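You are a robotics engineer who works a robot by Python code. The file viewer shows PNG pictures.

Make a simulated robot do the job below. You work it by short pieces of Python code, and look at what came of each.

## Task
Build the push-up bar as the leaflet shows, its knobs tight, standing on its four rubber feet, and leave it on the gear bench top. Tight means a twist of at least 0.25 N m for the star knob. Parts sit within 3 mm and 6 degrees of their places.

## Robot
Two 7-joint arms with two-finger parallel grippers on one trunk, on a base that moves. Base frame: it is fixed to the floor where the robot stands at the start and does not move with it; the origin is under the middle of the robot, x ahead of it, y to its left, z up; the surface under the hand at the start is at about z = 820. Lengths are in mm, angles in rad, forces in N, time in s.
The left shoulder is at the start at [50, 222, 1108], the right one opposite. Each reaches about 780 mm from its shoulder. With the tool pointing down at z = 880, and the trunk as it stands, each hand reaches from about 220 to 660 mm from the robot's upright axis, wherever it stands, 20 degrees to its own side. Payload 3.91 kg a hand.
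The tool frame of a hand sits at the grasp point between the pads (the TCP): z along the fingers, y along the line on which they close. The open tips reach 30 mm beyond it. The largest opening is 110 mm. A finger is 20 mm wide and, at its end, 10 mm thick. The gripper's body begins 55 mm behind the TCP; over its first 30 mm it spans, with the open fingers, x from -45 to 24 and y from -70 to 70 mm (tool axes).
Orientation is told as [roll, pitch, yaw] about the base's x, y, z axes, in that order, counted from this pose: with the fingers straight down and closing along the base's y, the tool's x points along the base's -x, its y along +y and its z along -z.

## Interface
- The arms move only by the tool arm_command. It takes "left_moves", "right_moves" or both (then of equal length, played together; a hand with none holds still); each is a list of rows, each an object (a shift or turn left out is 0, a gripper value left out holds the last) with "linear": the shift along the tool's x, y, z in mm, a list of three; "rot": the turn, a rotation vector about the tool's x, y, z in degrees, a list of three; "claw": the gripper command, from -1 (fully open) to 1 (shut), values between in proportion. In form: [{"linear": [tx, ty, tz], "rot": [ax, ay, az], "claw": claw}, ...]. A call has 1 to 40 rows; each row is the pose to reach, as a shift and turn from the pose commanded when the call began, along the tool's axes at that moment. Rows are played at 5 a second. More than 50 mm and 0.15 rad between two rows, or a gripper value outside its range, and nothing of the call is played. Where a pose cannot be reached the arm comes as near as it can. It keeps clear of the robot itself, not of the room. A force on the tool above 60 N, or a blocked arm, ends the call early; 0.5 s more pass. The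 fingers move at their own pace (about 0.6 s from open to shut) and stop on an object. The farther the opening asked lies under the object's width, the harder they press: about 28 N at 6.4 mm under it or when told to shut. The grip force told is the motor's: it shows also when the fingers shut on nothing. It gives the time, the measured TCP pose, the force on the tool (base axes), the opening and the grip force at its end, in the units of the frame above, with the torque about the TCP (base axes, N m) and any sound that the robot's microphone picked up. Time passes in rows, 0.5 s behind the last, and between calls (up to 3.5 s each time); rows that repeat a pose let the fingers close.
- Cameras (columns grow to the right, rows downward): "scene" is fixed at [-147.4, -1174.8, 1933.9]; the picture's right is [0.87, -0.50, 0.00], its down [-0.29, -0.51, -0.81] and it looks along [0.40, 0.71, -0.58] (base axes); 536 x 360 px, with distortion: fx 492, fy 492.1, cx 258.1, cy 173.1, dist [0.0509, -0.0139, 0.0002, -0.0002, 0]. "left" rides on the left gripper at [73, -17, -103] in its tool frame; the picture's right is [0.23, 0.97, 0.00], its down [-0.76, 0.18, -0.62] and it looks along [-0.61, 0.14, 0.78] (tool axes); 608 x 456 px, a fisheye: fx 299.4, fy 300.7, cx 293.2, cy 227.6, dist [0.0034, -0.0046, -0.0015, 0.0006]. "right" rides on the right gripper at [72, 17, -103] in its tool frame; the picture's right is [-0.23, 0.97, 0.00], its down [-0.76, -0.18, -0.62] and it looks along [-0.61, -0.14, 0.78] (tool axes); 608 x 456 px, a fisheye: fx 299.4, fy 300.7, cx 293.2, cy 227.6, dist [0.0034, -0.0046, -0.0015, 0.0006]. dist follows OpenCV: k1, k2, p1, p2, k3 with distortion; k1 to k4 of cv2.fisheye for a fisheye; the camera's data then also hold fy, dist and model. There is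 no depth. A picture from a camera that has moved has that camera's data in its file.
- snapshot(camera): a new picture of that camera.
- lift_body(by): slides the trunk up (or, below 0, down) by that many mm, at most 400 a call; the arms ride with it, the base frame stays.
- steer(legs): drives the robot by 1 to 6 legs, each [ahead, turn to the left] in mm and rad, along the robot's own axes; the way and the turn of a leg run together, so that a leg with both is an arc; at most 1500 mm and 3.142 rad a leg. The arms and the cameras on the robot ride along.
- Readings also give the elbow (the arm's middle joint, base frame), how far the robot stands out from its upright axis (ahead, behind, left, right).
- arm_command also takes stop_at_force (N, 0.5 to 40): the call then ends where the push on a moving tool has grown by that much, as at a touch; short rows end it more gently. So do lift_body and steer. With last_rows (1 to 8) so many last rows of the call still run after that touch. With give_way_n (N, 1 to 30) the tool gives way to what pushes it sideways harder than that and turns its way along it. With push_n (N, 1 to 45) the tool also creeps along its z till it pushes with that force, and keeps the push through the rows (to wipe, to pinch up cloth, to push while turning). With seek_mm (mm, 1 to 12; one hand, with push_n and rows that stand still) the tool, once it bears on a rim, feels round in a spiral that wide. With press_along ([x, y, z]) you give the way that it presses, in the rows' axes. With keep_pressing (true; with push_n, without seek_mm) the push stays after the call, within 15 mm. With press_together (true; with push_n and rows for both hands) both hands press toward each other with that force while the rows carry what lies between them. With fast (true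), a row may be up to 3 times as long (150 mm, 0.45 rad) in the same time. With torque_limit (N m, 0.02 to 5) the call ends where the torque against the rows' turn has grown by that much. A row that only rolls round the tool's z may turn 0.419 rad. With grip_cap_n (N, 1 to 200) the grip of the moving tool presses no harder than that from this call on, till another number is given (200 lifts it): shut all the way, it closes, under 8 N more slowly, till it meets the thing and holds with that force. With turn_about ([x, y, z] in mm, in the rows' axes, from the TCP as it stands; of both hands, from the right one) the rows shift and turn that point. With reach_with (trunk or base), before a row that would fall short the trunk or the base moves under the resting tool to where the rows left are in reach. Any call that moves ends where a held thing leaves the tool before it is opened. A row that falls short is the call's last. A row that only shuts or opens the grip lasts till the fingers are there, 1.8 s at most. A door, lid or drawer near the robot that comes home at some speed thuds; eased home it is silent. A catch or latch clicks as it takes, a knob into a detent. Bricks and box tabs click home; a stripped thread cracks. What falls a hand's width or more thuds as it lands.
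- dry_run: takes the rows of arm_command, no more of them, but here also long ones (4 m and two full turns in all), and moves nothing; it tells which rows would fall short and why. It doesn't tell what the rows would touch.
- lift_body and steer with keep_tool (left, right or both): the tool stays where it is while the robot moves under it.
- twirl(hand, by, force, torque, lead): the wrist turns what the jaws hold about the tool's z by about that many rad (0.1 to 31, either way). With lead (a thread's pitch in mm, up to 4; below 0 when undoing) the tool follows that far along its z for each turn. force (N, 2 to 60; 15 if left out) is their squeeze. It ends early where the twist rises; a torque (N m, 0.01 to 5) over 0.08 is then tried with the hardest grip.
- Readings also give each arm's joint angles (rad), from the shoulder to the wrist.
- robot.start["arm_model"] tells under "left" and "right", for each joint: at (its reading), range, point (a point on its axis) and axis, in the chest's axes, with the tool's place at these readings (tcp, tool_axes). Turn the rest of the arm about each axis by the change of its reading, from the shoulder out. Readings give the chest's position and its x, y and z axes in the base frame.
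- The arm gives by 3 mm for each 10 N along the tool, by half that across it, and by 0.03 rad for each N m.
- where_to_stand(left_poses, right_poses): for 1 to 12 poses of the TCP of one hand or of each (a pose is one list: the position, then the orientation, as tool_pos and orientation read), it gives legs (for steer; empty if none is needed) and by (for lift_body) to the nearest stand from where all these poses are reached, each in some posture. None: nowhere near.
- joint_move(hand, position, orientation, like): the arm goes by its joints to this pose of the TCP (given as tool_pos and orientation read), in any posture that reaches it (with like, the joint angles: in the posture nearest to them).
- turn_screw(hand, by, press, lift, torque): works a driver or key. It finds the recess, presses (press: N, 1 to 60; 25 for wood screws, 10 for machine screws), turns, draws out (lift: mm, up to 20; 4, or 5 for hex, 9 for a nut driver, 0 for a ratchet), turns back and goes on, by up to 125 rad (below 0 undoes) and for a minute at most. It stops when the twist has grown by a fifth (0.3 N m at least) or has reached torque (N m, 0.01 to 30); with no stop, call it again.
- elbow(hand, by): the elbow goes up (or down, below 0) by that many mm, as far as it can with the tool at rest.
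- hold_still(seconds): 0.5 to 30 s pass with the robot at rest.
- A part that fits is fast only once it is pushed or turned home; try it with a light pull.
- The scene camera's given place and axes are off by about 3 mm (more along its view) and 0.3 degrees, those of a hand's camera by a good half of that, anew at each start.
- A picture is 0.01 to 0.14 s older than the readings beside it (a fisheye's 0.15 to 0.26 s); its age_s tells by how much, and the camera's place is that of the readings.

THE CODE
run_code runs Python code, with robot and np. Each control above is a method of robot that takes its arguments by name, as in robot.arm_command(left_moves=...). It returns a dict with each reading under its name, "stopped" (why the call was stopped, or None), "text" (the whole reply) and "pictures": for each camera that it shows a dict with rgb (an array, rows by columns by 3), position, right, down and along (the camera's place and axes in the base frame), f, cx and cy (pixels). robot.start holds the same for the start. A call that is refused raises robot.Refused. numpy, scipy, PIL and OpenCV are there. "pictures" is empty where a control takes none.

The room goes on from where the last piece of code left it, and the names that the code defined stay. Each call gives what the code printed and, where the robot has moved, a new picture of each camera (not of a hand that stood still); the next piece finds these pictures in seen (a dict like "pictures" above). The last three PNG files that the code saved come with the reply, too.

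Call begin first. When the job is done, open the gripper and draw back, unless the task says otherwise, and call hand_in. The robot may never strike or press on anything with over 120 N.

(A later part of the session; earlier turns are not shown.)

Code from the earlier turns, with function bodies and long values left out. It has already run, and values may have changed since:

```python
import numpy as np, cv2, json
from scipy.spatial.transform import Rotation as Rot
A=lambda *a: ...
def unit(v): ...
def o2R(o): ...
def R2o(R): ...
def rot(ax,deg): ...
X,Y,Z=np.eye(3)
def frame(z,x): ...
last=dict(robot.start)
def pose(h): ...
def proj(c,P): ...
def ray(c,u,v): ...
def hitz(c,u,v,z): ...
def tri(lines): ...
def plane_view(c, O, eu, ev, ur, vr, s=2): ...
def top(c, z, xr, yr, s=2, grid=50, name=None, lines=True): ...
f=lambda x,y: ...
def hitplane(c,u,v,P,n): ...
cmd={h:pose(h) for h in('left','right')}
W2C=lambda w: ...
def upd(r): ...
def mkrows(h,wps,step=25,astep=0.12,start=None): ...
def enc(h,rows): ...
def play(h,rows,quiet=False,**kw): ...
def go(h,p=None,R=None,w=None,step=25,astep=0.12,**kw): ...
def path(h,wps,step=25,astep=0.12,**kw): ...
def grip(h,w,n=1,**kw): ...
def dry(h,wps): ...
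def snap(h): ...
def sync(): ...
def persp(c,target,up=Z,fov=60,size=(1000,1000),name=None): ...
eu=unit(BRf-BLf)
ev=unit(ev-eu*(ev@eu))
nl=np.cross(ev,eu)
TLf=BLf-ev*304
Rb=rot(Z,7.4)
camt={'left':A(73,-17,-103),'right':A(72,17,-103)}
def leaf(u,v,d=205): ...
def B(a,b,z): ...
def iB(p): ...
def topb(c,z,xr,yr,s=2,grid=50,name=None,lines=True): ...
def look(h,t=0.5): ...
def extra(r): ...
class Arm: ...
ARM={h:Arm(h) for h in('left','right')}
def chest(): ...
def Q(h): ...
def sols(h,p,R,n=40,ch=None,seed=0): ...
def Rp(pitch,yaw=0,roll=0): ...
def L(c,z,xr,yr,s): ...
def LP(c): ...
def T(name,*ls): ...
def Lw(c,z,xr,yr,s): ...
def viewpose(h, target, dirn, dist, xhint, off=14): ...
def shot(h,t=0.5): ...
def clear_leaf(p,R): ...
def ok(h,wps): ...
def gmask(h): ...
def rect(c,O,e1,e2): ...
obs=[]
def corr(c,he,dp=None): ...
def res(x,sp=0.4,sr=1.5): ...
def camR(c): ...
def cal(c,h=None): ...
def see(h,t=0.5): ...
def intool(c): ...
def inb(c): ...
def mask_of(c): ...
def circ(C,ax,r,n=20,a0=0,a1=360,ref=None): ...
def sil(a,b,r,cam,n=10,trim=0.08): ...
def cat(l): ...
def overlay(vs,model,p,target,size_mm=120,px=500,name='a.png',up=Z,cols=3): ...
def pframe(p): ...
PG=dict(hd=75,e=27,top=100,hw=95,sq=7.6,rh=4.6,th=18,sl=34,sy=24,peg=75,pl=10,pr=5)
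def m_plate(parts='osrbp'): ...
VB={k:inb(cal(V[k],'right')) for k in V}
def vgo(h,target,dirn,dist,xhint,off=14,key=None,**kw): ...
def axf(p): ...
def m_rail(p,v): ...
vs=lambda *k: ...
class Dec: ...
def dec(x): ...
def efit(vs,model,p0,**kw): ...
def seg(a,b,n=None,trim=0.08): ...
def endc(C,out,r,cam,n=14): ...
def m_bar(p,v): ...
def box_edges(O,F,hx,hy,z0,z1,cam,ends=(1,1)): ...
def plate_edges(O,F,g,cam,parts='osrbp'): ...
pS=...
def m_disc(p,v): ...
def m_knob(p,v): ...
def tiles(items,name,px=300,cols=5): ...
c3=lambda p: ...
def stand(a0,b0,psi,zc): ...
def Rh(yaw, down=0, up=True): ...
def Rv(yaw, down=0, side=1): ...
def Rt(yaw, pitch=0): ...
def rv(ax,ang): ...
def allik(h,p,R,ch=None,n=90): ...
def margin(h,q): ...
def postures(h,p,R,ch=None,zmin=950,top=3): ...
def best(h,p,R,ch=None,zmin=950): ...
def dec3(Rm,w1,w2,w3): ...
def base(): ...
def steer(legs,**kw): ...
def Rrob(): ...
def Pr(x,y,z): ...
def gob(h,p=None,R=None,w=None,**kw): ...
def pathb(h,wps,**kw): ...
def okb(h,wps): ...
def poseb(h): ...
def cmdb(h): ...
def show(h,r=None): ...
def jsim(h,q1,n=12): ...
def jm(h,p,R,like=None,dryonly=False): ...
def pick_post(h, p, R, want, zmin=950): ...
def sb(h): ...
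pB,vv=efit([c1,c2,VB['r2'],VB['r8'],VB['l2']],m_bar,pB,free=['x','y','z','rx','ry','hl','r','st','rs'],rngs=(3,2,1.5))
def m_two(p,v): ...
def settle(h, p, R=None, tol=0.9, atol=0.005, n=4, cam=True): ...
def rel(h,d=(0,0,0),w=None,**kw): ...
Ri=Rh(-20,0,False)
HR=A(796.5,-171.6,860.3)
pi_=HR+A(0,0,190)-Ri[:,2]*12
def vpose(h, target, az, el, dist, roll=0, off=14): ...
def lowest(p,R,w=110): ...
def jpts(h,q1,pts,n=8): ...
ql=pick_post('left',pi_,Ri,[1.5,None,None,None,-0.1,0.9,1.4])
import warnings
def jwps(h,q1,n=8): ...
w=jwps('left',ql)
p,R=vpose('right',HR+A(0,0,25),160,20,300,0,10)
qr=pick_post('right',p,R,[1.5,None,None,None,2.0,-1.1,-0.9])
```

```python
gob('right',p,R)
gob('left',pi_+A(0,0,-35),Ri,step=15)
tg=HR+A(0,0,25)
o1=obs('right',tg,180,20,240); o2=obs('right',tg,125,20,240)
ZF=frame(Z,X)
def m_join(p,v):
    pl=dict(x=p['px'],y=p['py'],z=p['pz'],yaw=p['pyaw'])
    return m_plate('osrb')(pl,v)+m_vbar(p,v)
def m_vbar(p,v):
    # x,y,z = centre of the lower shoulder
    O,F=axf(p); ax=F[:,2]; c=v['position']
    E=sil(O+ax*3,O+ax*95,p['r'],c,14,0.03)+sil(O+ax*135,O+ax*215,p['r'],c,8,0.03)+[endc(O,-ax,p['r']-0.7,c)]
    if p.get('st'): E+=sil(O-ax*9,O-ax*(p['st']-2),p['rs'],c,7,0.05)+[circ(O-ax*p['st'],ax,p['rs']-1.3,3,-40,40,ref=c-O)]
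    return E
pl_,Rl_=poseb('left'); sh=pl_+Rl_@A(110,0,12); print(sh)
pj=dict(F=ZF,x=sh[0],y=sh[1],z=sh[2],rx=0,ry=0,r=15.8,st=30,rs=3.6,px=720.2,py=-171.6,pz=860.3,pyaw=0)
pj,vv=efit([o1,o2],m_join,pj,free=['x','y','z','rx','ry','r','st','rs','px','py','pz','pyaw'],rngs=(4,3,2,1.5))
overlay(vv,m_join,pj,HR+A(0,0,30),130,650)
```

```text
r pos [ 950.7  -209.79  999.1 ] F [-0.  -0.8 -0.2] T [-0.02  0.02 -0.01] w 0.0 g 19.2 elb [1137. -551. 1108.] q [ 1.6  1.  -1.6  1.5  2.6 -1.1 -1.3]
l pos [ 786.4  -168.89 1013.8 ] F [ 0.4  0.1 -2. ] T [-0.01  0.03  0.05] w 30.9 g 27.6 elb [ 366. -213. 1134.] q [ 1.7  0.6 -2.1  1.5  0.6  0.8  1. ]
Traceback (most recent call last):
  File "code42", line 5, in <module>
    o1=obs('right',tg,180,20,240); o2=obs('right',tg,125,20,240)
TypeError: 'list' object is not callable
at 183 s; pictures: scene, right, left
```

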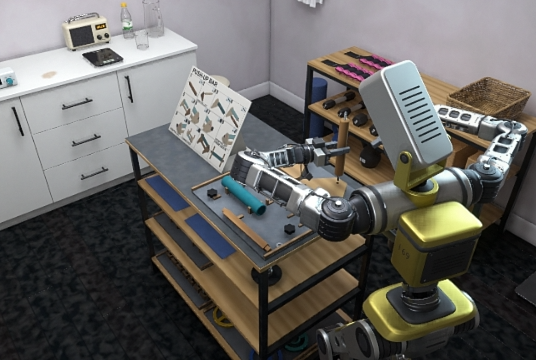

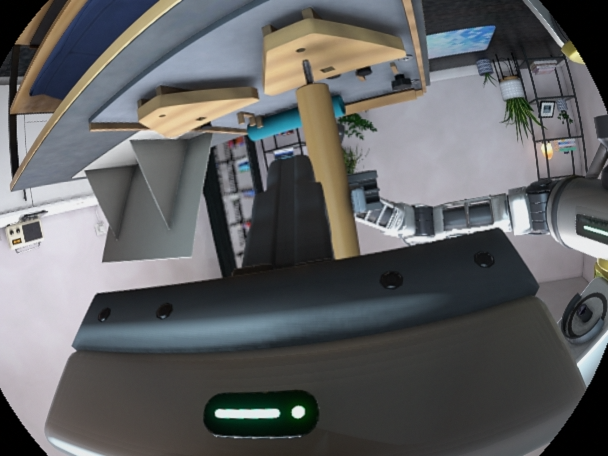

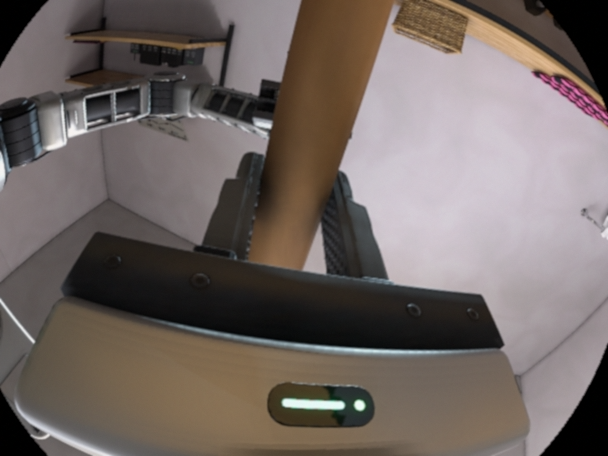

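```python
def view(h,target,az,el,dist,roll=0,off=10,check=True):
    p,R=vpose(h,np.array(target,float),az,el,dist,roll,off)
    if check and not okb(h,[(p,R)]): return None
    gob(h,p,R,quiet=True); return sb(h)
tg=HR+A(0,0,25)
o1=view('right',tg,180,20,240); o2=view('right',tg,125,20,240)
ZF=frame(Z,X)
def m_join(p,v):
    pl=dict(x=p['px'],y=p['py'],z=p['pz'],yaw=p['pyaw'])
    return m_plate('osrb')(pl,v)+m_vbar(p,v)
def m_vbar(p,v):
    O,F=axf(p); ax=F[:,2]; c=v['position']
    E=sil(O+ax*3,O+ax*95,p['r'],c,14,0.03)+sil(O+ax*135,O+ax*215,p['r'],c,8,0.03)+[endc(O,-ax,p['r']-0.7,c)]
    if p.get('st'): E+=sil(O-ax*9,O-ax*(p['st']-2),p['rs'],c,7,0.05)+[circ(O-ax*p['st'],ax,p['rs']-1.3,3,-40,40,ref=c-O)]
    return E
pl_,Rl_=poseb('left'); sh=pl_+Rl_@A(110,0,12); print(sh)
pj=dict(F=ZF,x=sh[0],y=sh[1],z=sh[2],rx=0,ry=0,r=15.8,st=30,rs=3.6,px=720.2,py=-171.6,pz=860.3,pyaw=0)
pj,vv=efit([o for o in(o1,o2) if o],m_join,pj,free=['x','y','z','rx','ry','r','st','rs','px','py','pz','pyaw'],rngs=(4,3,2,1.5))
overlay(vv,m_join,pj,HR+A(0,0,30),130,650)
```

```text
[ 797.65 -173.2   904.12]
x=795.86(0.38) y=-171.59(0.34) z=903.57(0.34) rx=-0.27(0.10) ry=0.17(0.13) r=15.84(0.07) st=30.29(0.19) rs=3.66(0.06) px=720.31(0.36) py=-170.20(0.34) pz=860.34(0.34) pyaw=0.01(0.08) | n [163, 138] med 0.12 dv 0.41
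at 187 s; pictures: scene, right, left, a.png
```

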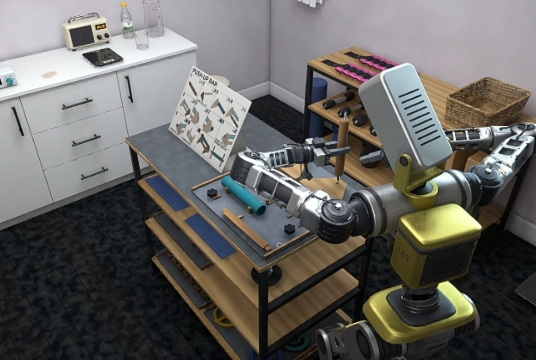

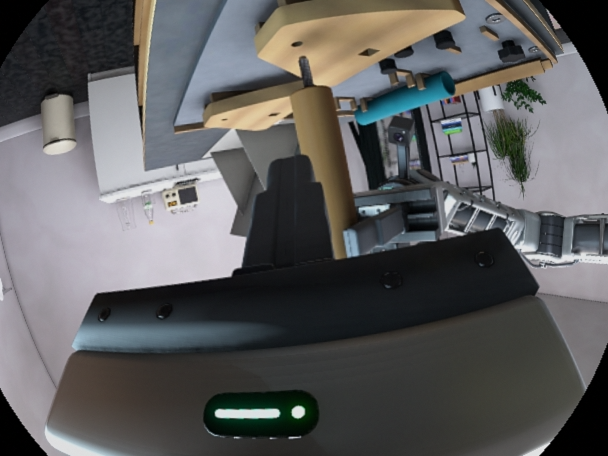

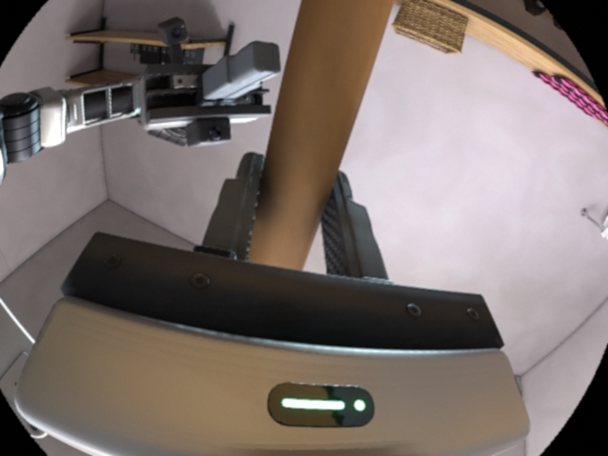

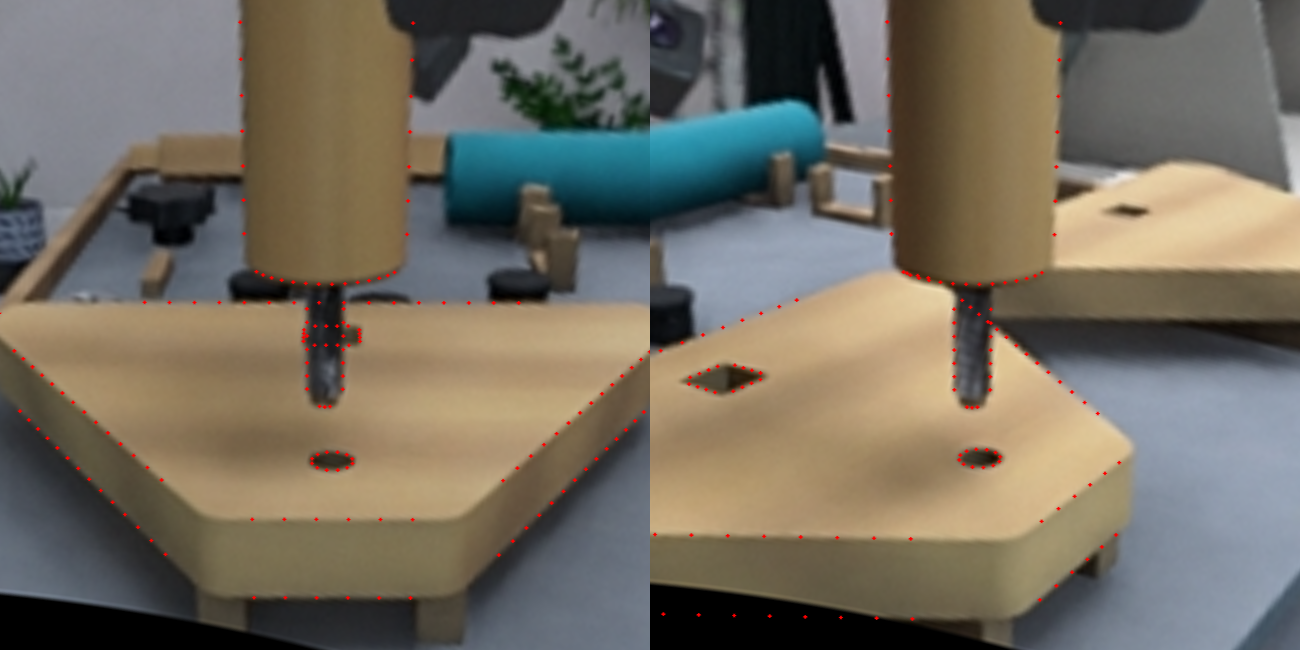

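```python
AZ=[125,180]
def two(h='right',tg_=None,el=20,d=240,az=None):
    az=az or AZ; a=view(h,tg_,az[0],el,d,check=False); b=view(h,tg_,az[1],el,d,check=False); az.reverse(); return [a,b]
def stud_err(pj):
    O,F=axf(pj); tip=O-F[:,2]*pj['st']; H=A(pj['px'],pj['py'],pj['pz'])+rot(Z,pj['pyaw'])@A(PG['hd'],0,0); return H-tip
for it in range(5):
    e=stud_err(pj); print('err',e)
    if it and np.hypot(e[0],e[1])<0.45 and e[2]>-5: break
    d=A(e[0],e[1],0)*(1 if it==0 else 0.8); d[2]=(e[2]+3.5) if e[2]<-5 else 0
    rel('left',d,step=5,quiet=True); pj.update(x=pj['x']+d[0],y=pj['y']+d[1],z=pj['z']+d[2])
    pj,vv=efit(two(tg_=tg),m_join,pj,free=['x','y','z','rx','ry','px','py','pz','pyaw'],rngs=(3,2,1.5))
print(stud_err(pj)); show('left')
overlay(vv,m_join,pj,HR+A(0,0,10),60,450)
```

```text
err [  0.83   1.54 -12.94]
x=796.15(0.37) y=-169.25(0.34) z=893.77(0.34) rx=-0.29(0.09) ry=0.14(0.13) px=719.87(0.36) py=-170.15(0.34) pz=860.16(0.34) pyaw=0.11(0.08) | n [137, 162] med 0.13 dv 0.46
err [ 0.08 -0.6  -3.31]
x=795.71(0.37) y=-170.08(0.34) z=894.20(0.34) rx=-0.16(0.09) ry=0.30(0.13) px=720.00(0.36) py=-170.10(0.34) pz=860.23(0.34) pyaw=0.06(0.08) | n [162, 136] med 0.12 dv 0.74
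err [ 0.74  0.14 -3.68]
x=796.49(0.37) y=-169.56(0.34) z=894.69(0.34) rx=-0.23(0.09) ry=0.19(0.12) px=720.16(0.36) py=-170.55(0.34) pz=860.89(0.34) pyaw=0.01(0.08) | n [138, 159] med 0.12 dv 0.53
err [ 0.06 -0.85 -3.51]
x=797.03(0.37) y=-170.70(0.34) z=893.99(0.34) rx=-0.24(0.09) ry=0.05(0.13) px=720.43(0.36) py=-171.12(0.34) pz=860.79(0.34) pyaw=0.01(0.08) | n [154, 137] med 0.12 dv 0.75
err [-0.28 -0.27 -2.9 ]
[-0.28 -0.27 -2.9 ]
l pos [ 786.93 -166.34 1005.1 ] F [-0.3  0.4 -0.9] T [ 0.02  0.03 -0.01] w 30.9 g 28.2 elb [ 366. -211. 1121.] q [ 1.7  0.6 -2.1  1.5  0.6  0.8  1. ]
at 203 s; pictures: scene, left, a.png
```

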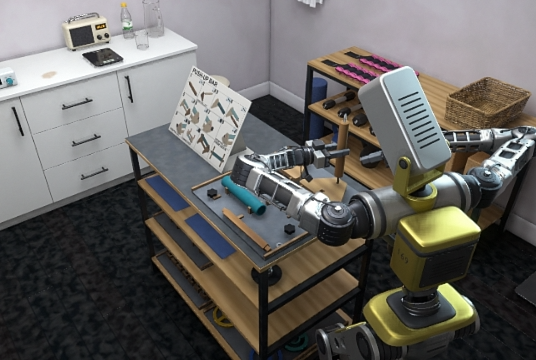

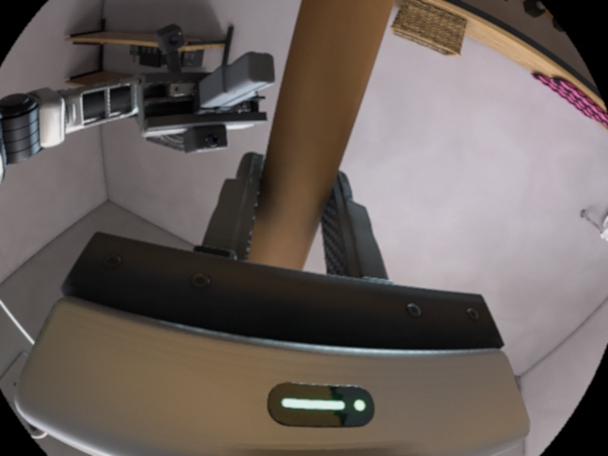

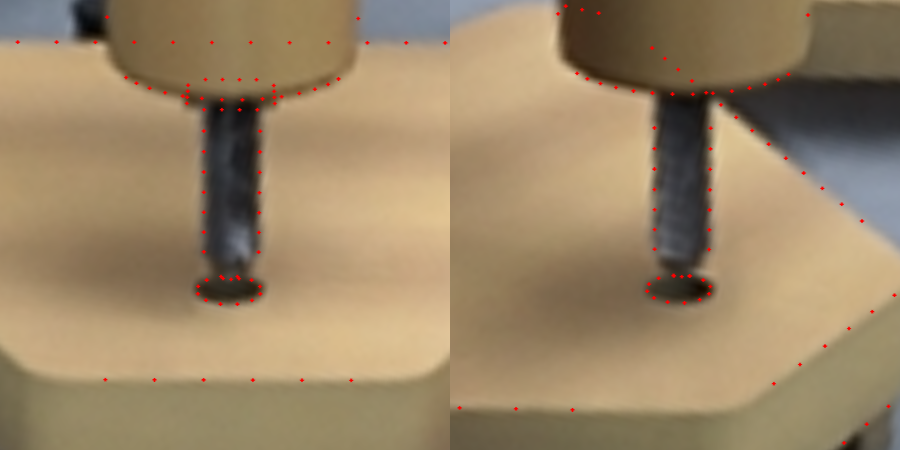

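```python
z0=poseb('left')[0][2]
rel('left',(0,0,-37),step=1.5,stop_at_force=5)
print('went',z0-poseb('left')[0][2])
pj.update(z=pj['z']-(z0-poseb('left')[0][2]),st=0)
pj,vv=efit(two(tg_=tg),m_join,pj,free=['x','y','z','rx','ry','px','py','pz','pyaw'],rngs=(3,2,1.5)); show('left')
overlay(vv,m_join,pj,HR+A(0,0,0),100,450)
```

```text
[stopped=stopped in row 6 (left hand): the force on the tool changed by as much as was asked; the commanded pose now lies on the row's line, as far along as the tool got err=32.6 ae=0.001]
  >> stopped in row 6 (left hand): the force on the tool changed by as much as was asked; the commanded pose now lies on the row's line, as far along as the tool got
l pos [ 786.81 -167.23 1001.5 ] F [-0.1 -0.3 -1.1] T [-0.01  0.02 -0.01] w 30.9 g 28.4 elb [ 369. -210. 1118.] q [ 1.7  0.6 -2.1  1.5  0.6  0.8  1. ]
went 3.6000000000000227
x=797.62(0.41) y=-170.74(0.36) z=888.59(0.34) rx=-0.24(0.16) ry=0.09(0.22) px=721.16(0.37) py=-170.77(0.34) pz=860.20(0.34) pyaw=0.17(0.09) | n [119, 128] med 0.12 dv 0.24
l pos [ 785.91 -168.02 1000.2 ] F [-1.  -0.6 -1.8] T [-0.01  0.03  0.01] w 30.9 g 28.3 elb [ 368. -210. 1112.] q [ 1.7  0.6 -2.1  1.5  0.6  0.8  1. ]
at 208 s; pictures: scene, right, left, a.png
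```

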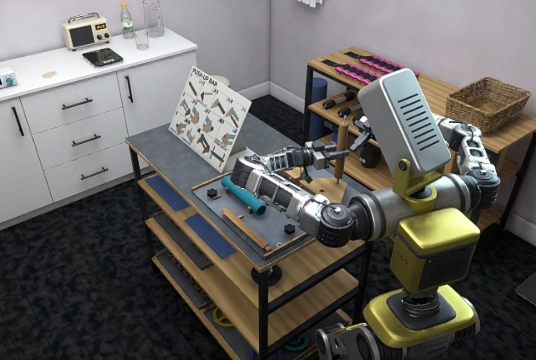

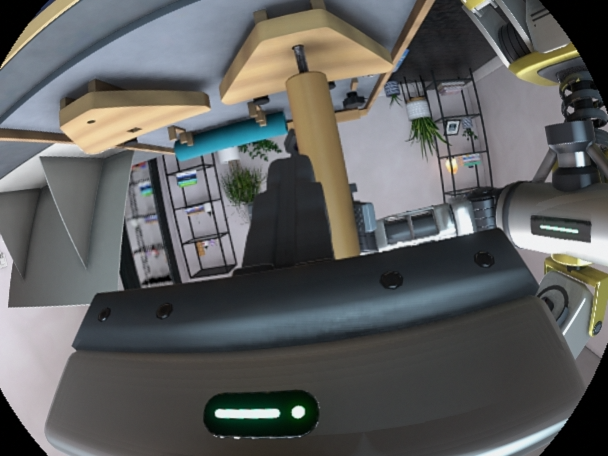

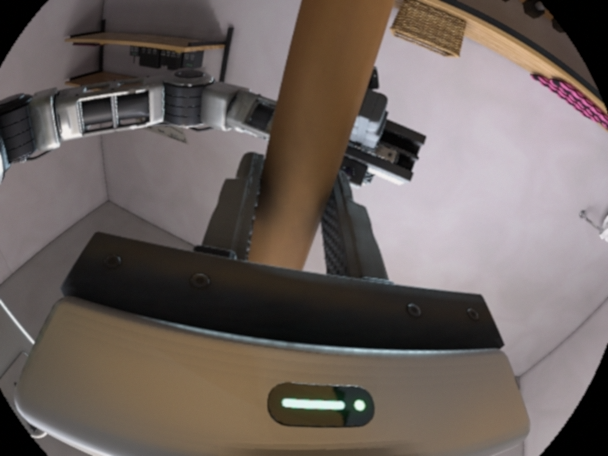

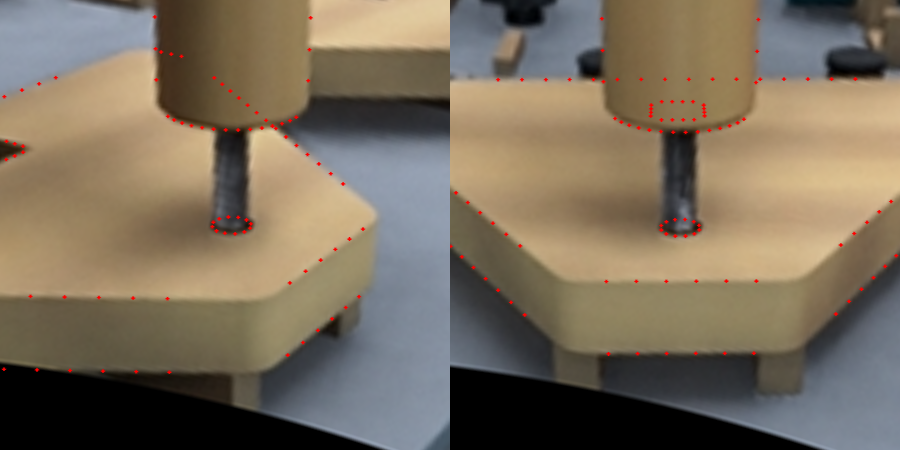

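```python
def play(h,rows,quiet=False,**kw):
    r=None
    for i in range(0,len(rows),40):
        ch=rows[i:i+40]; st=cmd[h]
        r=upd(robot.arm_command(**{h+'_moves':enc(h,ch)},**kw))
        p,R=pose(h); err=np.linalg.norm(p-ch[-1][0]); ae=np.linalg.norm(Rot.from_matrix(R.T@ch[-1][1]).as_rotvec())
        if r['stopped'] and "row's line" in r['stopped']:
            pts=[st]+[(a,b) for a,b,_ in ch]; bst=None
            for (a,Ra),(b,Rb_) in zip(pts[:-1],pts[1:]):
                rvv=Rot.from_matrix(Ra.T@Rb_).as_rotvec()
                for t in np.linspace(0,1,11):
                    pp=a+(b-a)*t; RR=Ra@Rot.from_rotvec(rvv*t).as_matrix(); d=np.sum((pp-p)**2)+(200*np.linalg.norm(Rot.from_matrix(RR.T@R).as_rotvec()))**2
                    if bst is None or d<bst[0]: bst=(d,pp,RR)
            cmd[h]=(bst[1],bst[2]); print('  [%s; %.1f mm short]'%(r['stopped'][:75],err)); extra(r,True); break
        if r['stopped'] or err>10 or ae>0.08 or any(k in kw for k in('push_n','give_way_n')):
            cmd[h]=(p,R); print('  [err=%.1f ae=%.3f]'%(err,ae)); extra(r); break
        cmd[h]=(ch[-1][0].copy(),ch[-1][1].copy()); extra(r)
    if not quiet: show(h,r)
    return r
def extra(r,nostop=False):
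    keys=('t:','left_','right_','trunk travel','robot x','stands out','chest ')+(('stopped in',) if nostop else ())
    ex=[l for l in r['text'].split('\n') if l.strip() and not l.startswith(keys) and 'joints allow a turn' not in l]
    if ex: print('  >>',' | '.join(ex))
z0=poseb('left')[0][2]
rel('left',(0,0,-32),step=1.5,stop_at_force=7)
print('went',z0-poseb('left')[0][2])
pj.update(z=pj['z']-(z0-poseb('left')[0][2]),st=0)
pj,vv=efit(two(tg_=tg),m_join,pj,free=['x','y','z','rx','ry','px','py','pz','pyaw'],rngs=(3,2,1.5)); show('left')
overlay(vv,m_join,pj,HR+A(0,0,0),100,450)
```

```text
l pos [ 785.48 -165.85  973.1 ] F [-0.5  0.3  3.2] T [0.05 0.06 0.02] w 30.9 g 28.4 elb [ 373. -209. 1096.] q [ 1.6  0.6 -2.1  1.5  0.6  0.8  0.9]
went 27.100000000000023
x=797.92(0.39) y=-169.84(0.35) z=861.07(0.35) rx=-0.11(0.09) ry=0.03(0.13) px=721.15(0.37) py=-170.43(0.34) pz=860.48(0.34) pyaw=0.23(0.10) | n [125, 116] med 0.11 dv 0.34
l pos [ 785.58 -165.86  973.1 ] F [-0.7 -0.5  4.1] T [-0.01  0.05 -0.03] w 30.9 g 28.1 elb [ 376. -210. 1093.] q [ 1.6  0.6 -2.1  1.5  0.6  0.8  0.9]
at 216 s; pictures: scene, right, left, a.png
```

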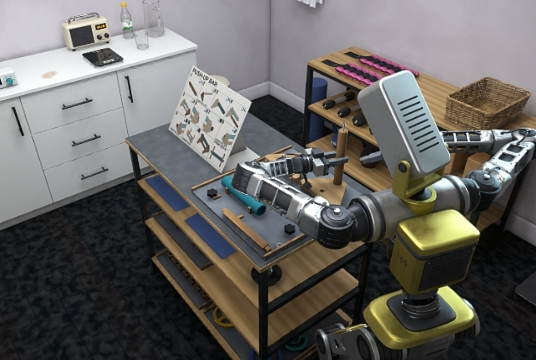

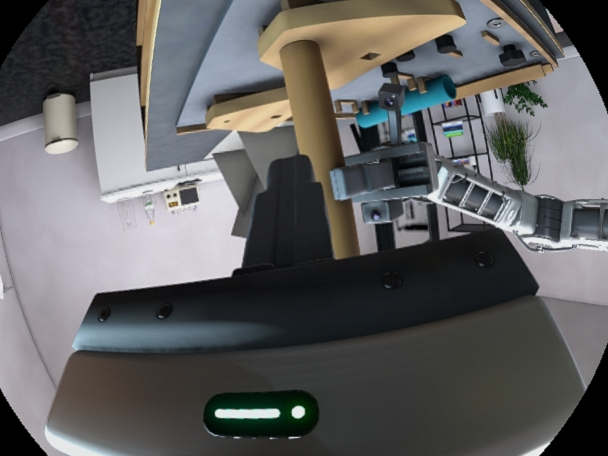

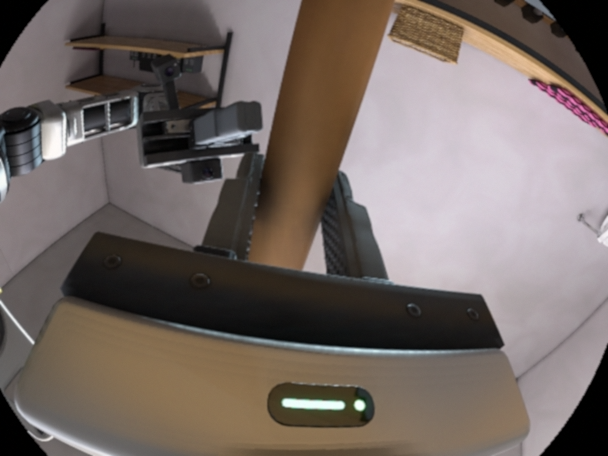

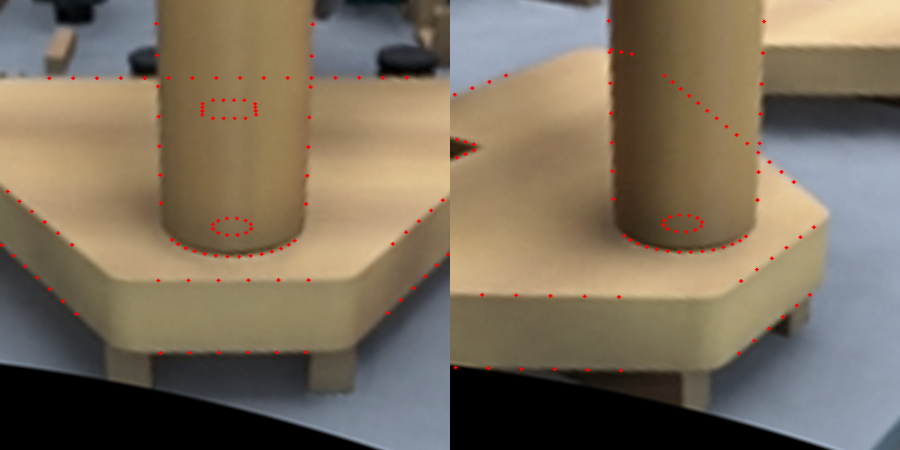

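```python
rel('left',(0,0,-3),step=1,stop_at_force=8)
upd(robot.hold_still(seconds=0.6)); print(last['left_mean force'])
rel('left',(0,0,13),step=1.5)
upd(robot.hold_still(seconds=1)); print(last['left_mean force'])
c=sb('right'); overlay([c],m_join,pj,HR+A(0,0,0),100,450)
rel('left',(0,0,-9),step=1.5,stop_at_force=5)
```

```text
l pos [ 785.74 -166.18  973.  ] F [-0.6  0.7 10.9] T [0.   0.03 0.04] w 30.9 g 28.3 elb [ 371. -212. 1095.] q [ 1.6  0.6 -2.1  1.5  0.6  0.8  0.9]
[-2.18, 0.46, 10.7]
l pos [ 786.34 -166.97  979.4 ] F [-0.8 -1.  -1.9] T [ 0.01  0.03 -0.01] w 30.9 g 28.1 elb [ 368. -216. 1099.] q [ 1.7  0.6 -2.1  1.5  0.6  0.8  0.9]
[0.06, -0.14, -1.42]
l pos [ 784.54 -167.64  971.3 ] F [-1.1  0.7  2.3] T [-0.   -0.08  0.03] w 30.9 g 27.6 elb [ 371. -208. 1094.] q [ 1.6  0.6 -2.1  1.5  0.6  0.8  0.9]
at 222 s; pictures: scene, left, a.png
```

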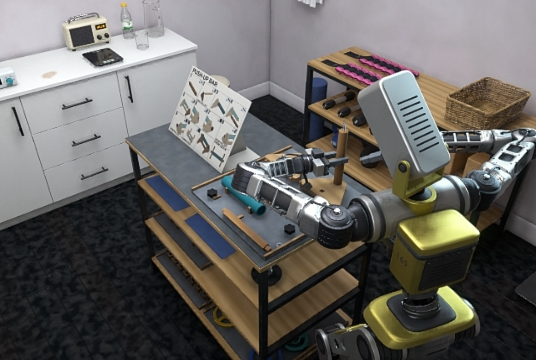

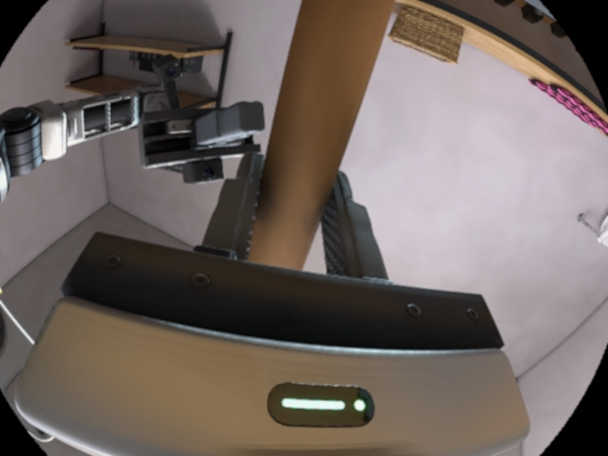

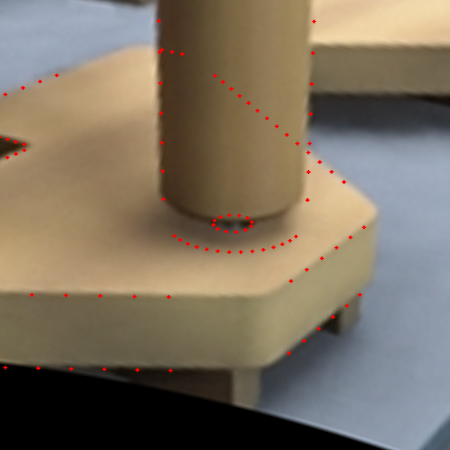

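```python
def hand_pts(h,w):
    P=[]
    for s_ in(-1,1):
        for z,t in((30,10),(15,10),(0,12),(-12,18),(-30,18),(-50,18)):
            for x in(-10,10):
                for dy in(0,t): P.append((x,s_*(w/2+dy),z))
    for z in(-55,-70,-85,-110,-135):
        for x in(-45,-10,24):
            for y in np.linspace(-70,70,7): P.append((x,y,z))
    cy=camt[h][1]
    for x in(40,60,80,100):
        for y in(-20,20):
            for z in(-88,-110,-135): P.append((x,cy+y,z))
    for z in(-150,-190,-230):
        for t in np.arange(8)*np.pi/4: P.append((48*np.cos(t),48*np.sin(t),z))
    return np.array(P,float)
def dcap(P,a,b,r):
    a=np.array(a,float);d=np.array(b,float)-a; t=np.clip((P-a)@d/(d@d),0,1); return np.linalg.norm(P-a-t[:,None]*d,axis=1)-r
def dbox(P,lo,hi):
    q=np.maximum(np.array(lo)-P,P-np.array(hi)); return np.linalg.norm(np.maximum(q,0),axis=1)+np.minimum(q.max(1),0)
def dleaf(P):
    Pw=P@Rb.T-TLf; return dbox(np.c_[Pw@eu,Pw@ev,Pw@nl],(0,0,-4),(424,304,2))
OBS={'bench':lambda P:dbox(P,(345,-305,0),(905,680,828)),'leaf':dleaf,'rim':lambda P:dbox(P,(370,-289,820),(850,-281,841)),
 'plateR':lambda P:dbox(P,(682,-266,828),(823,-75,861)),'plateL':lambda P:dbox(P,(682,-58,828),(823,131,861)),
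 'bar':lambda P:dcap(P,(797.5,-170.3,870),(797.5,-170.3,1095),17)}
def other_hand(h):
    o='left' if h=='right' else 'right'; p,R=cmdb(o); w=last[o+'_grip_width']; e=iB(last[o+'_elbow'])
    def f(P):
        L_=(P-p)@R; cy=camt[o][1]
        return np.min([dbox(L_,(-10,-w/2-18,-55),(10,w/2+18,30)),dbox(L_,(-45,-70,-135),(24,70,-55)),dbox(L_,(20,cy-20,-135),(100,cy+20,-88)),dcap(P,p-R[:,2]*135,p-R[:,2]*190,50),dcap(P,p-R[:,2]*190,e,50)],0)
    return f
def clear(h,wps,w=None,held=None,skip=(),pr=True):
    w=last[h+'_grip_width'] if w is None else w; HP=hand_pts(h,w)
    if held is not None: HP=np.vstack([HP,held])
    O=dict(OBS); O['other']=other_hand(h); res_={}
    for p,R,_ in mkrows(h,[(np.array(a[0],float) if a[0] is not None else None,a[1]) for a in wps],12,0.06,start=cmdb(h)):
        P=p+HP@R.T
        for k,f in O.items():
            if k not in skip: res_[k]=min(res_.get(k,1e9),f(P).min())
    if pr: print('  clear',{k:int(v) for k,v in res_.items() if v<70})
    return min(res_.values())
def safe(h,wps,m=12,w=None,held=None,skip=(),**kw):
    c=clear(h,wps,w,held,skip)
    if c<m: raise RuntimeError('too close')
    if not okb(h,wps): raise RuntimeError('not in reach')
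    return pathb(h,wps,**kw)
def back(h,d,**kw):
    p,R=cmdb(h); return gob(h,p-R[:,2]*d,R,**kw)
back('right',90)
grip('left',36); grip('left',64); back('left',90,step=15)
w=[((660,-150,1060),Ri),((600,-150,1060),Rt(30,45)),((489,-60,1000),Rt(90))]
safe('left',w)
c1=sb('left')
```

```text
r pos [ 912.   -307.42 1023.3 ] F [-0.2  0.2 -0.6] T [0.   0.   0.02] w 0.0 g 19.4 elb [1146. -694. 1093.] q [ 1.9  1.5 -1.7  2.4  1.7 -0.6 -0.1]
l pos [ 784.74 -167.67  971.3 ] F [ 0.5 -0.2 -0.4] T [0.01 0.03 0.  ] w 36.0 g 0.0 elb [ 368. -209. 1094.] q [ 1.6  0.6 -2.1  1.5  0.6  0.8  0.9]
l pos [ 784.74 -167.67  971.3 ] F [-0.7 -1.1 -0.7] T [0.02 0.02 0.01] w 64.0 g 0.1 elb [ 368. -209. 1094.] q [ 1.6  0.6 -2.1  1.5  0.6  0.8  0.9]
l pos [ 702.39 -135.59  970.3 ] F [0.4 0.1 0.2] T [0.01 0.01 0.02] w 64.0 g 0.1 elb [ 317. -229. 1098.] q [ 1.7  0.8 -2.1  1.5  0.5  1.   1. ]
  clear {'bench': 52, 'plateR': 68, 'bar': 63}
   dry: left hand would fall short: row 3, 4, 5, 6 (row 3: joint 3, 7 at its end (1 is at the shoulder); short by 7.0 mm and 0.157 rad; another posture of the arm reaches the last pose; with reach_with the robot looks for a place from which the rows are in reach)
Traceback (most recent call last):
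  File "code48", line 53, in <module>
    safe('left',w)
    ~~~~^^^^^^^^^^
  File "code48", line 46, in safe
    if not okb(h,wps): raise RuntimeError('not in reach')
                       ^^^^^^^^^^^^^^^^^^^^^^^^^^^^^^^^^^
RuntimeError: not in reach
at 227 s; pictures: scene, right, left
```

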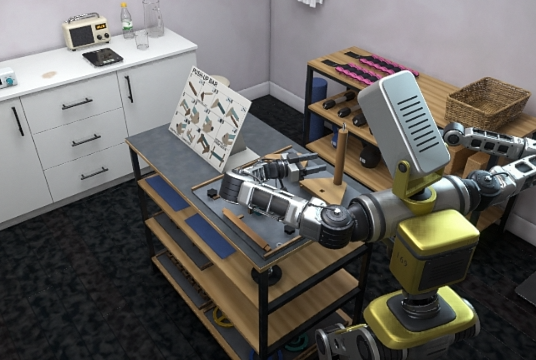

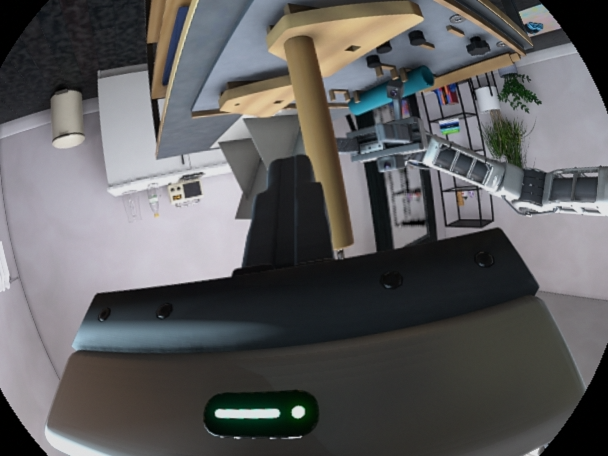

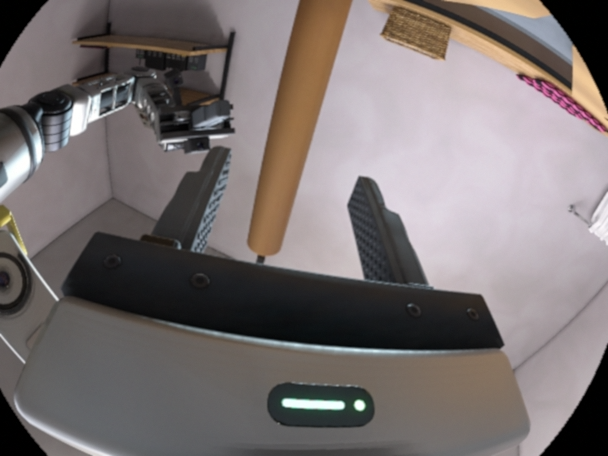

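```python
print(best('left',(489,-11,863),Rt(270)))
w=[((660,-150,1060),Ri),((489,-11,1010),Rt(270))]
safe('left',w)
c1=sb('left')
gob('left',(489,30,1000),Rt(270,15)); c2=sb('left')
pS.update(ri=0)
pS,vv=efit([c1,c2,VB['r1'],VB['l2'],VB['r8']],m_bar,pS,free=['x','y','z','rx','ry','hl','r'],rngs=(3,2,1.5))
overlay(vv[:2],m_bar,pS,[489,-11,853],260,500,cols=2)
```

```text
[m0.63 q1 1.7 q5 -1.4 q6 1.4 q7 0.7 ez1111] [m0.61 q1 1.7 q5 1.7 q6 -1.4 q7 -2.4 ez1101] [m0.15 q1 1.9 q5 -2.2 q6 -1.1 q7 2.8 ez1177]
  clear {'bench': 52, 'plateR': 68, 'bar': 63}
l pos [ 487.3   -10.55 1011.3 ] F [0.3 0.3 0.2] T [0.01 0.02 0.  ] w 64.0 g 0.0 elb [ 324. -250. 1200.] q [ 2.1  0.7 -2.2  1.2 -1.1  1.5  0.7]
  >> left hand out of reach, approached as far as the arm can: row 3 (row 3: the arm is stretched; short by 4.0 mm and 0.017 rad)
l pos [ 491.52   25.81 1001.6 ] F [-0.2 -0.5  0.6] T [ 0.05 -0.07  0.03] w 64.0 g 0.0 elb [ 451. -212. 1141.] q [ 1.8  0.3 -2.1  0.2 -1.   1.9  0.2]
x=488.90(0.22) y=-11.29(0.24) z=852.76(0.37) rx=-0.02(0.07) ry=-0.05(0.03) hl=107.95(0.17) r=21.01(0.04) | n [60, 60, 70, 71, 25] med 0.15 dv 0.85
at 234 s; pictures: scene, left, a.png
```

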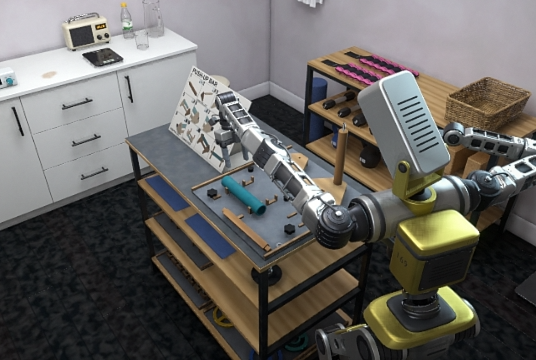

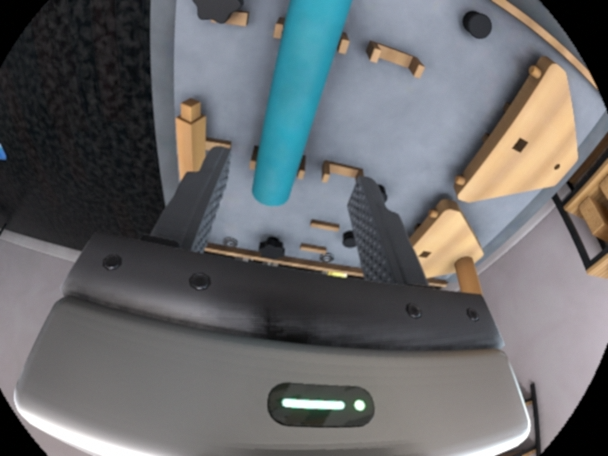

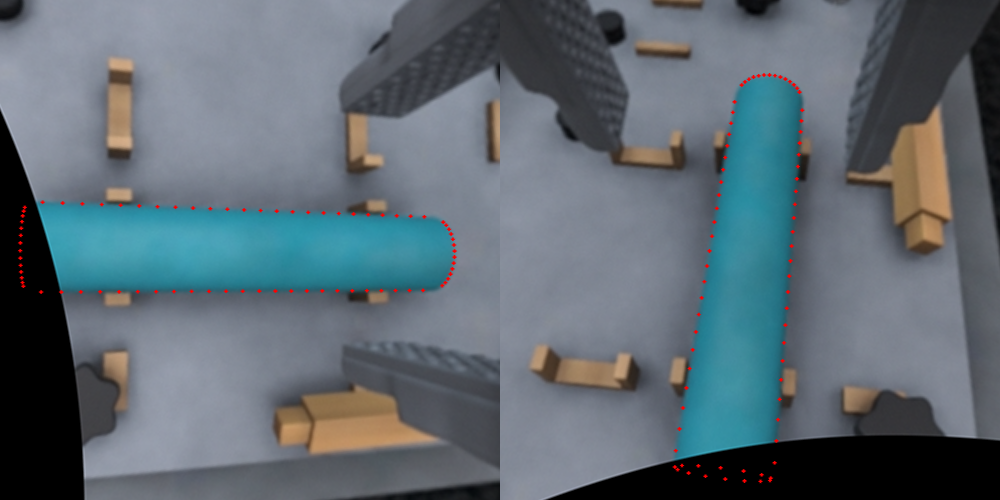

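```python
gob('left',(489,-11,960),Rt(270),w=66); gob('left',(488.9,-11.3,905),Rt(270))
settle('left',(488.9,-11.3,905),Rt(270))
rel('left',(0,0,-42),step=10,stop_at_force=6)
c=sb('left'); Ts=c['T']; print(Ts[0])
grip('left',0,2)
rel('left',(0,0,35),step=8)
gob('left',(500,-40,1040),Rt(270))
upd(robot.hold_still(seconds=1)); print(last['left_mean force'])
```

```text
l pos [488.63 -14.25 959.2 ] F [0.1 0.2 0. ] T [-0.02 -0.01  0.  ] w 66.0 g 0.1 elb [ 318. -247. 1184.] q [ 2.1  0.7 -2.2  1.3 -1.2  1.4  0.7]
l pos [488.63 -13.55 905.4 ] F [-0.7 -0.1  0. ] T [-0.01  0.01 -0.02] w 66.0 g 0.1 elb [ 316. -238. 1162.] q [ 2.   0.7 -2.2  1.3 -1.2  1.3  0.7]
  settle left 4 err [-1.07 -0.37  0.4 ] mrad [ 2.2  1.  -5.9]
l pos [487.46 -10.07 862.4 ] F [-0.2  0.2 -0.3] T [ 0.02 -0.01  0.01] w 66.0 g 0.1 elb [ 325. -232. 1140.] q [ 1.9  0.7 -2.2  1.3 -1.2  1.2  0.7]
[488.26 -12.04 862.78]
l pos [487.97 -10.03 862.3 ] F [0.5 0.  0.2] T [ 0.02 -0.02  0.01] w 41.8 g 28.4 elb [ 325. -232. 1140.] q [ 1.9  0.7 -2.2  1.3 -1.2  1.2  0.7]
l pos [488.48 -10.8  898.7 ] F [ 0.4 -1.  -0.5] T [0.02 0.01 0.  ] w 41.8 g 27.7 elb [ 318. -236. 1151.] q [ 1.9  0.7 -2.2  1.3 -1.2  1.3  0.7]
l pos [ 499.63  -43.71 1040.1 ] F [ 0.3  0.2 -0.4] T [-0.01 -0.03  0.02] w 41.8 g 27.6 elb [ 309. -261. 1214.] q [ 2.2  0.7 -2.1  1.3 -1.1  1.6  0.8]
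[0.17, 0.02, 0.0]
at 248 s; pictures: scene, left
```

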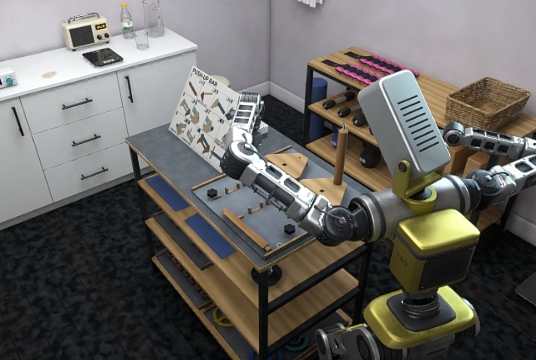

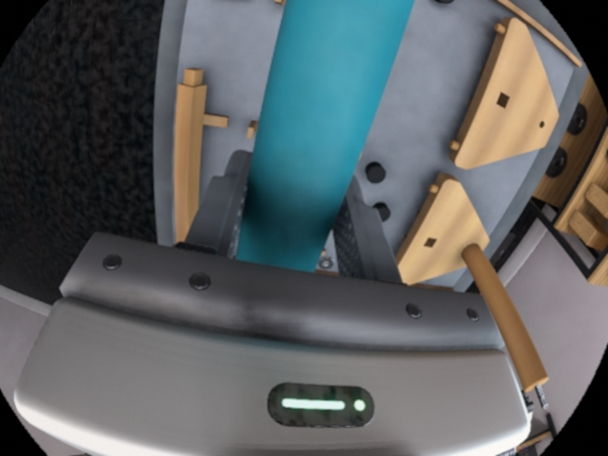

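```python
def cyl_pts(c,ax,r,h0,h1,n=9):
    return np.vstack([circ(np.array(c)+unit(ax)*z,ax,r,8)[0] for z in np.linspace(h0,h1,n)])
SL=cyl_pts((0,0,10),X,21,-108,108)
BT=A(797.5,-170.3,1080)
ps=BT+A(0,0,30+14+108)-Ri[:,2]*10
print(best('left',ps,Ri))
print(okb('left',[((650,-130,1180),Ri),(ps+A(-60,20,10),Ri),(ps,Ri),(ps-A(0,0,265),Ri)]))
safe('left',[((650,-130,1180),Ri),(ps+A(-60,20,10),Ri),(ps,Ri)],m=10,held=SL)
for az in(125,180):
    p,R=vpose('right',BT+A(0,0,15),az,0,250,0,12); print(az,p.round(),best('right',p,R,zmin=900)); clear('right',[(p,R)]); print(okb('right',[(p,R)]))
```

```text
[m1.01 q1 1.9 q5 -0.0 q6 0.8 q7 1.9 ez1161] [m0.75 q1 1.3 q5 2.1 q6 -1.1 q7 -0.6 ez1034] [m0.39 q1 2.3 q5 -2.4 q6 -0.9 q7 -1.7 ez1252]
True
  clear {'bar': 15}
l pos [ 790.05 -174.91 1231.3 ] F [-1.  -0.4  0.2] T [ 0.01 -0.01  0.  ] w 41.8 g 28.2 elb [ 356. -235. 1192.] q [ 2.   0.6 -1.7  1.5  0.2  0.7  1.7]
125 [ 888. -271. 1144.] [m0.21 q1 -0.0 q5 1.3 q6 0.3 q7 0.8 ez1292] [m0.21 q1 -0.0 q5 -1.9 q6 -0.3 q7 -2.3 ez1292] [m0.21 q1 -0.2 q5 -0.6 q6 0.1 q7 2.6 ez1202]
  clear {}
True
180 [ 932. -153. 1144.] [m0.30 q1 1.8 q5 0.0 q6 1.7 q7 1.6 ez1150] [m0.24 q1 1.6 q5 2.6 q6 -1.8 q7 -1.3 ez1097] [m0.16 q1 2.0 q5 -2.6 q6 -1.8 q7 -1.7 ez1194]
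  clear {}
True
at 253 s; pictures: scene, left
```

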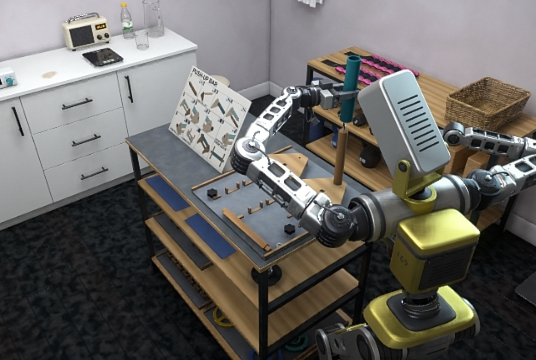

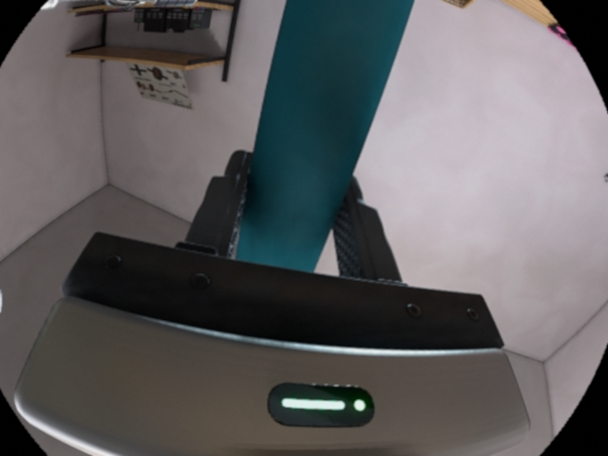

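```python
def resync(h):
    c=see(h); p,R=c['T']; print('  resync',h,iB(cmd[h][0]-p),(1000*Rot.from_matrix(cmd[h][1]@R.T).as_rotvec()).round(1)); cmd[h]=(p,R)
resync('left'); gob('left',ps,Ri,step=5)
tg=BT+A(0,0,20); AZ=[125,175]
def m_sl(p,v):
    c=v['position']; O,F=axf(p); ax=F[:,2]
    E=sil(O+ax*2,O+ax*92,p['r'],c,14,0.03)+sil(O+ax*125,O+ax*212,p['r'],c,8,0.03)+[circ(O,ax,p['r']-0.3,10,-60,60,ref=c-O)]
    T_=A(p['bx'],p['by'],p['bz']); bx=unit(T_-A(797.5,-170.3,860.4))
    E+=sil(T_-bx*3,T_-bx*90,p['br'],c,16,0.03)+[circ(T_,bx,p['br']-0.8,8,-60,60,ref=c-T_)]
    if p.get('st'): E+=sil(T_+bx*4,T_+bx*p['st'],3.66,c,5,0.1)
    return E
pl_,Rl_=poseb('left'); sh=pl_+Rl_@A(108,0,10)
pk=dict(F=ZF,x=sh[0],y=sh[1],z=sh[2],rx=0,ry=0,r=21,bx=BT[0],by=BT[1],bz=BT[2],br=15.9,st=27)
pk,vv=efit(two(tg_=tg,el=0,d=250),m_sl,pk,free=['x','y','z','rx','ry','r','bx','by','bz','br'],rngs=(4,3,2,1.5))
overlay(vv,m_sl,pk,tg,150,550)
```

```text
resync left [-2.02  8.02  0.97] [-18.8  -0.8   3.1]
l pos [ 789.44 -166.46 1229.7 ] F [ 0.2 -0.5 -0.3] T [-0.01  0.01 -0.01] w 41.8 g 28.0 elb [ 357. -234. 1191.] q [ 2.   0.6 -1.7  1.5  0.2  0.8  1.7]
x=796.25(0.61) y=-167.88(0.44) z=1119.37(0.34) rx=0.28(0.14) ry=0.04(0.22) r=21.19(0.09) bx=796.99(0.61) by=-170.53(0.44) bz=1081.49(0.35) br=15.81(0.07) | n [64, 63] med 0.15 dv 0.38
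at 259 s; pictures: scene, right, left, a.png
```

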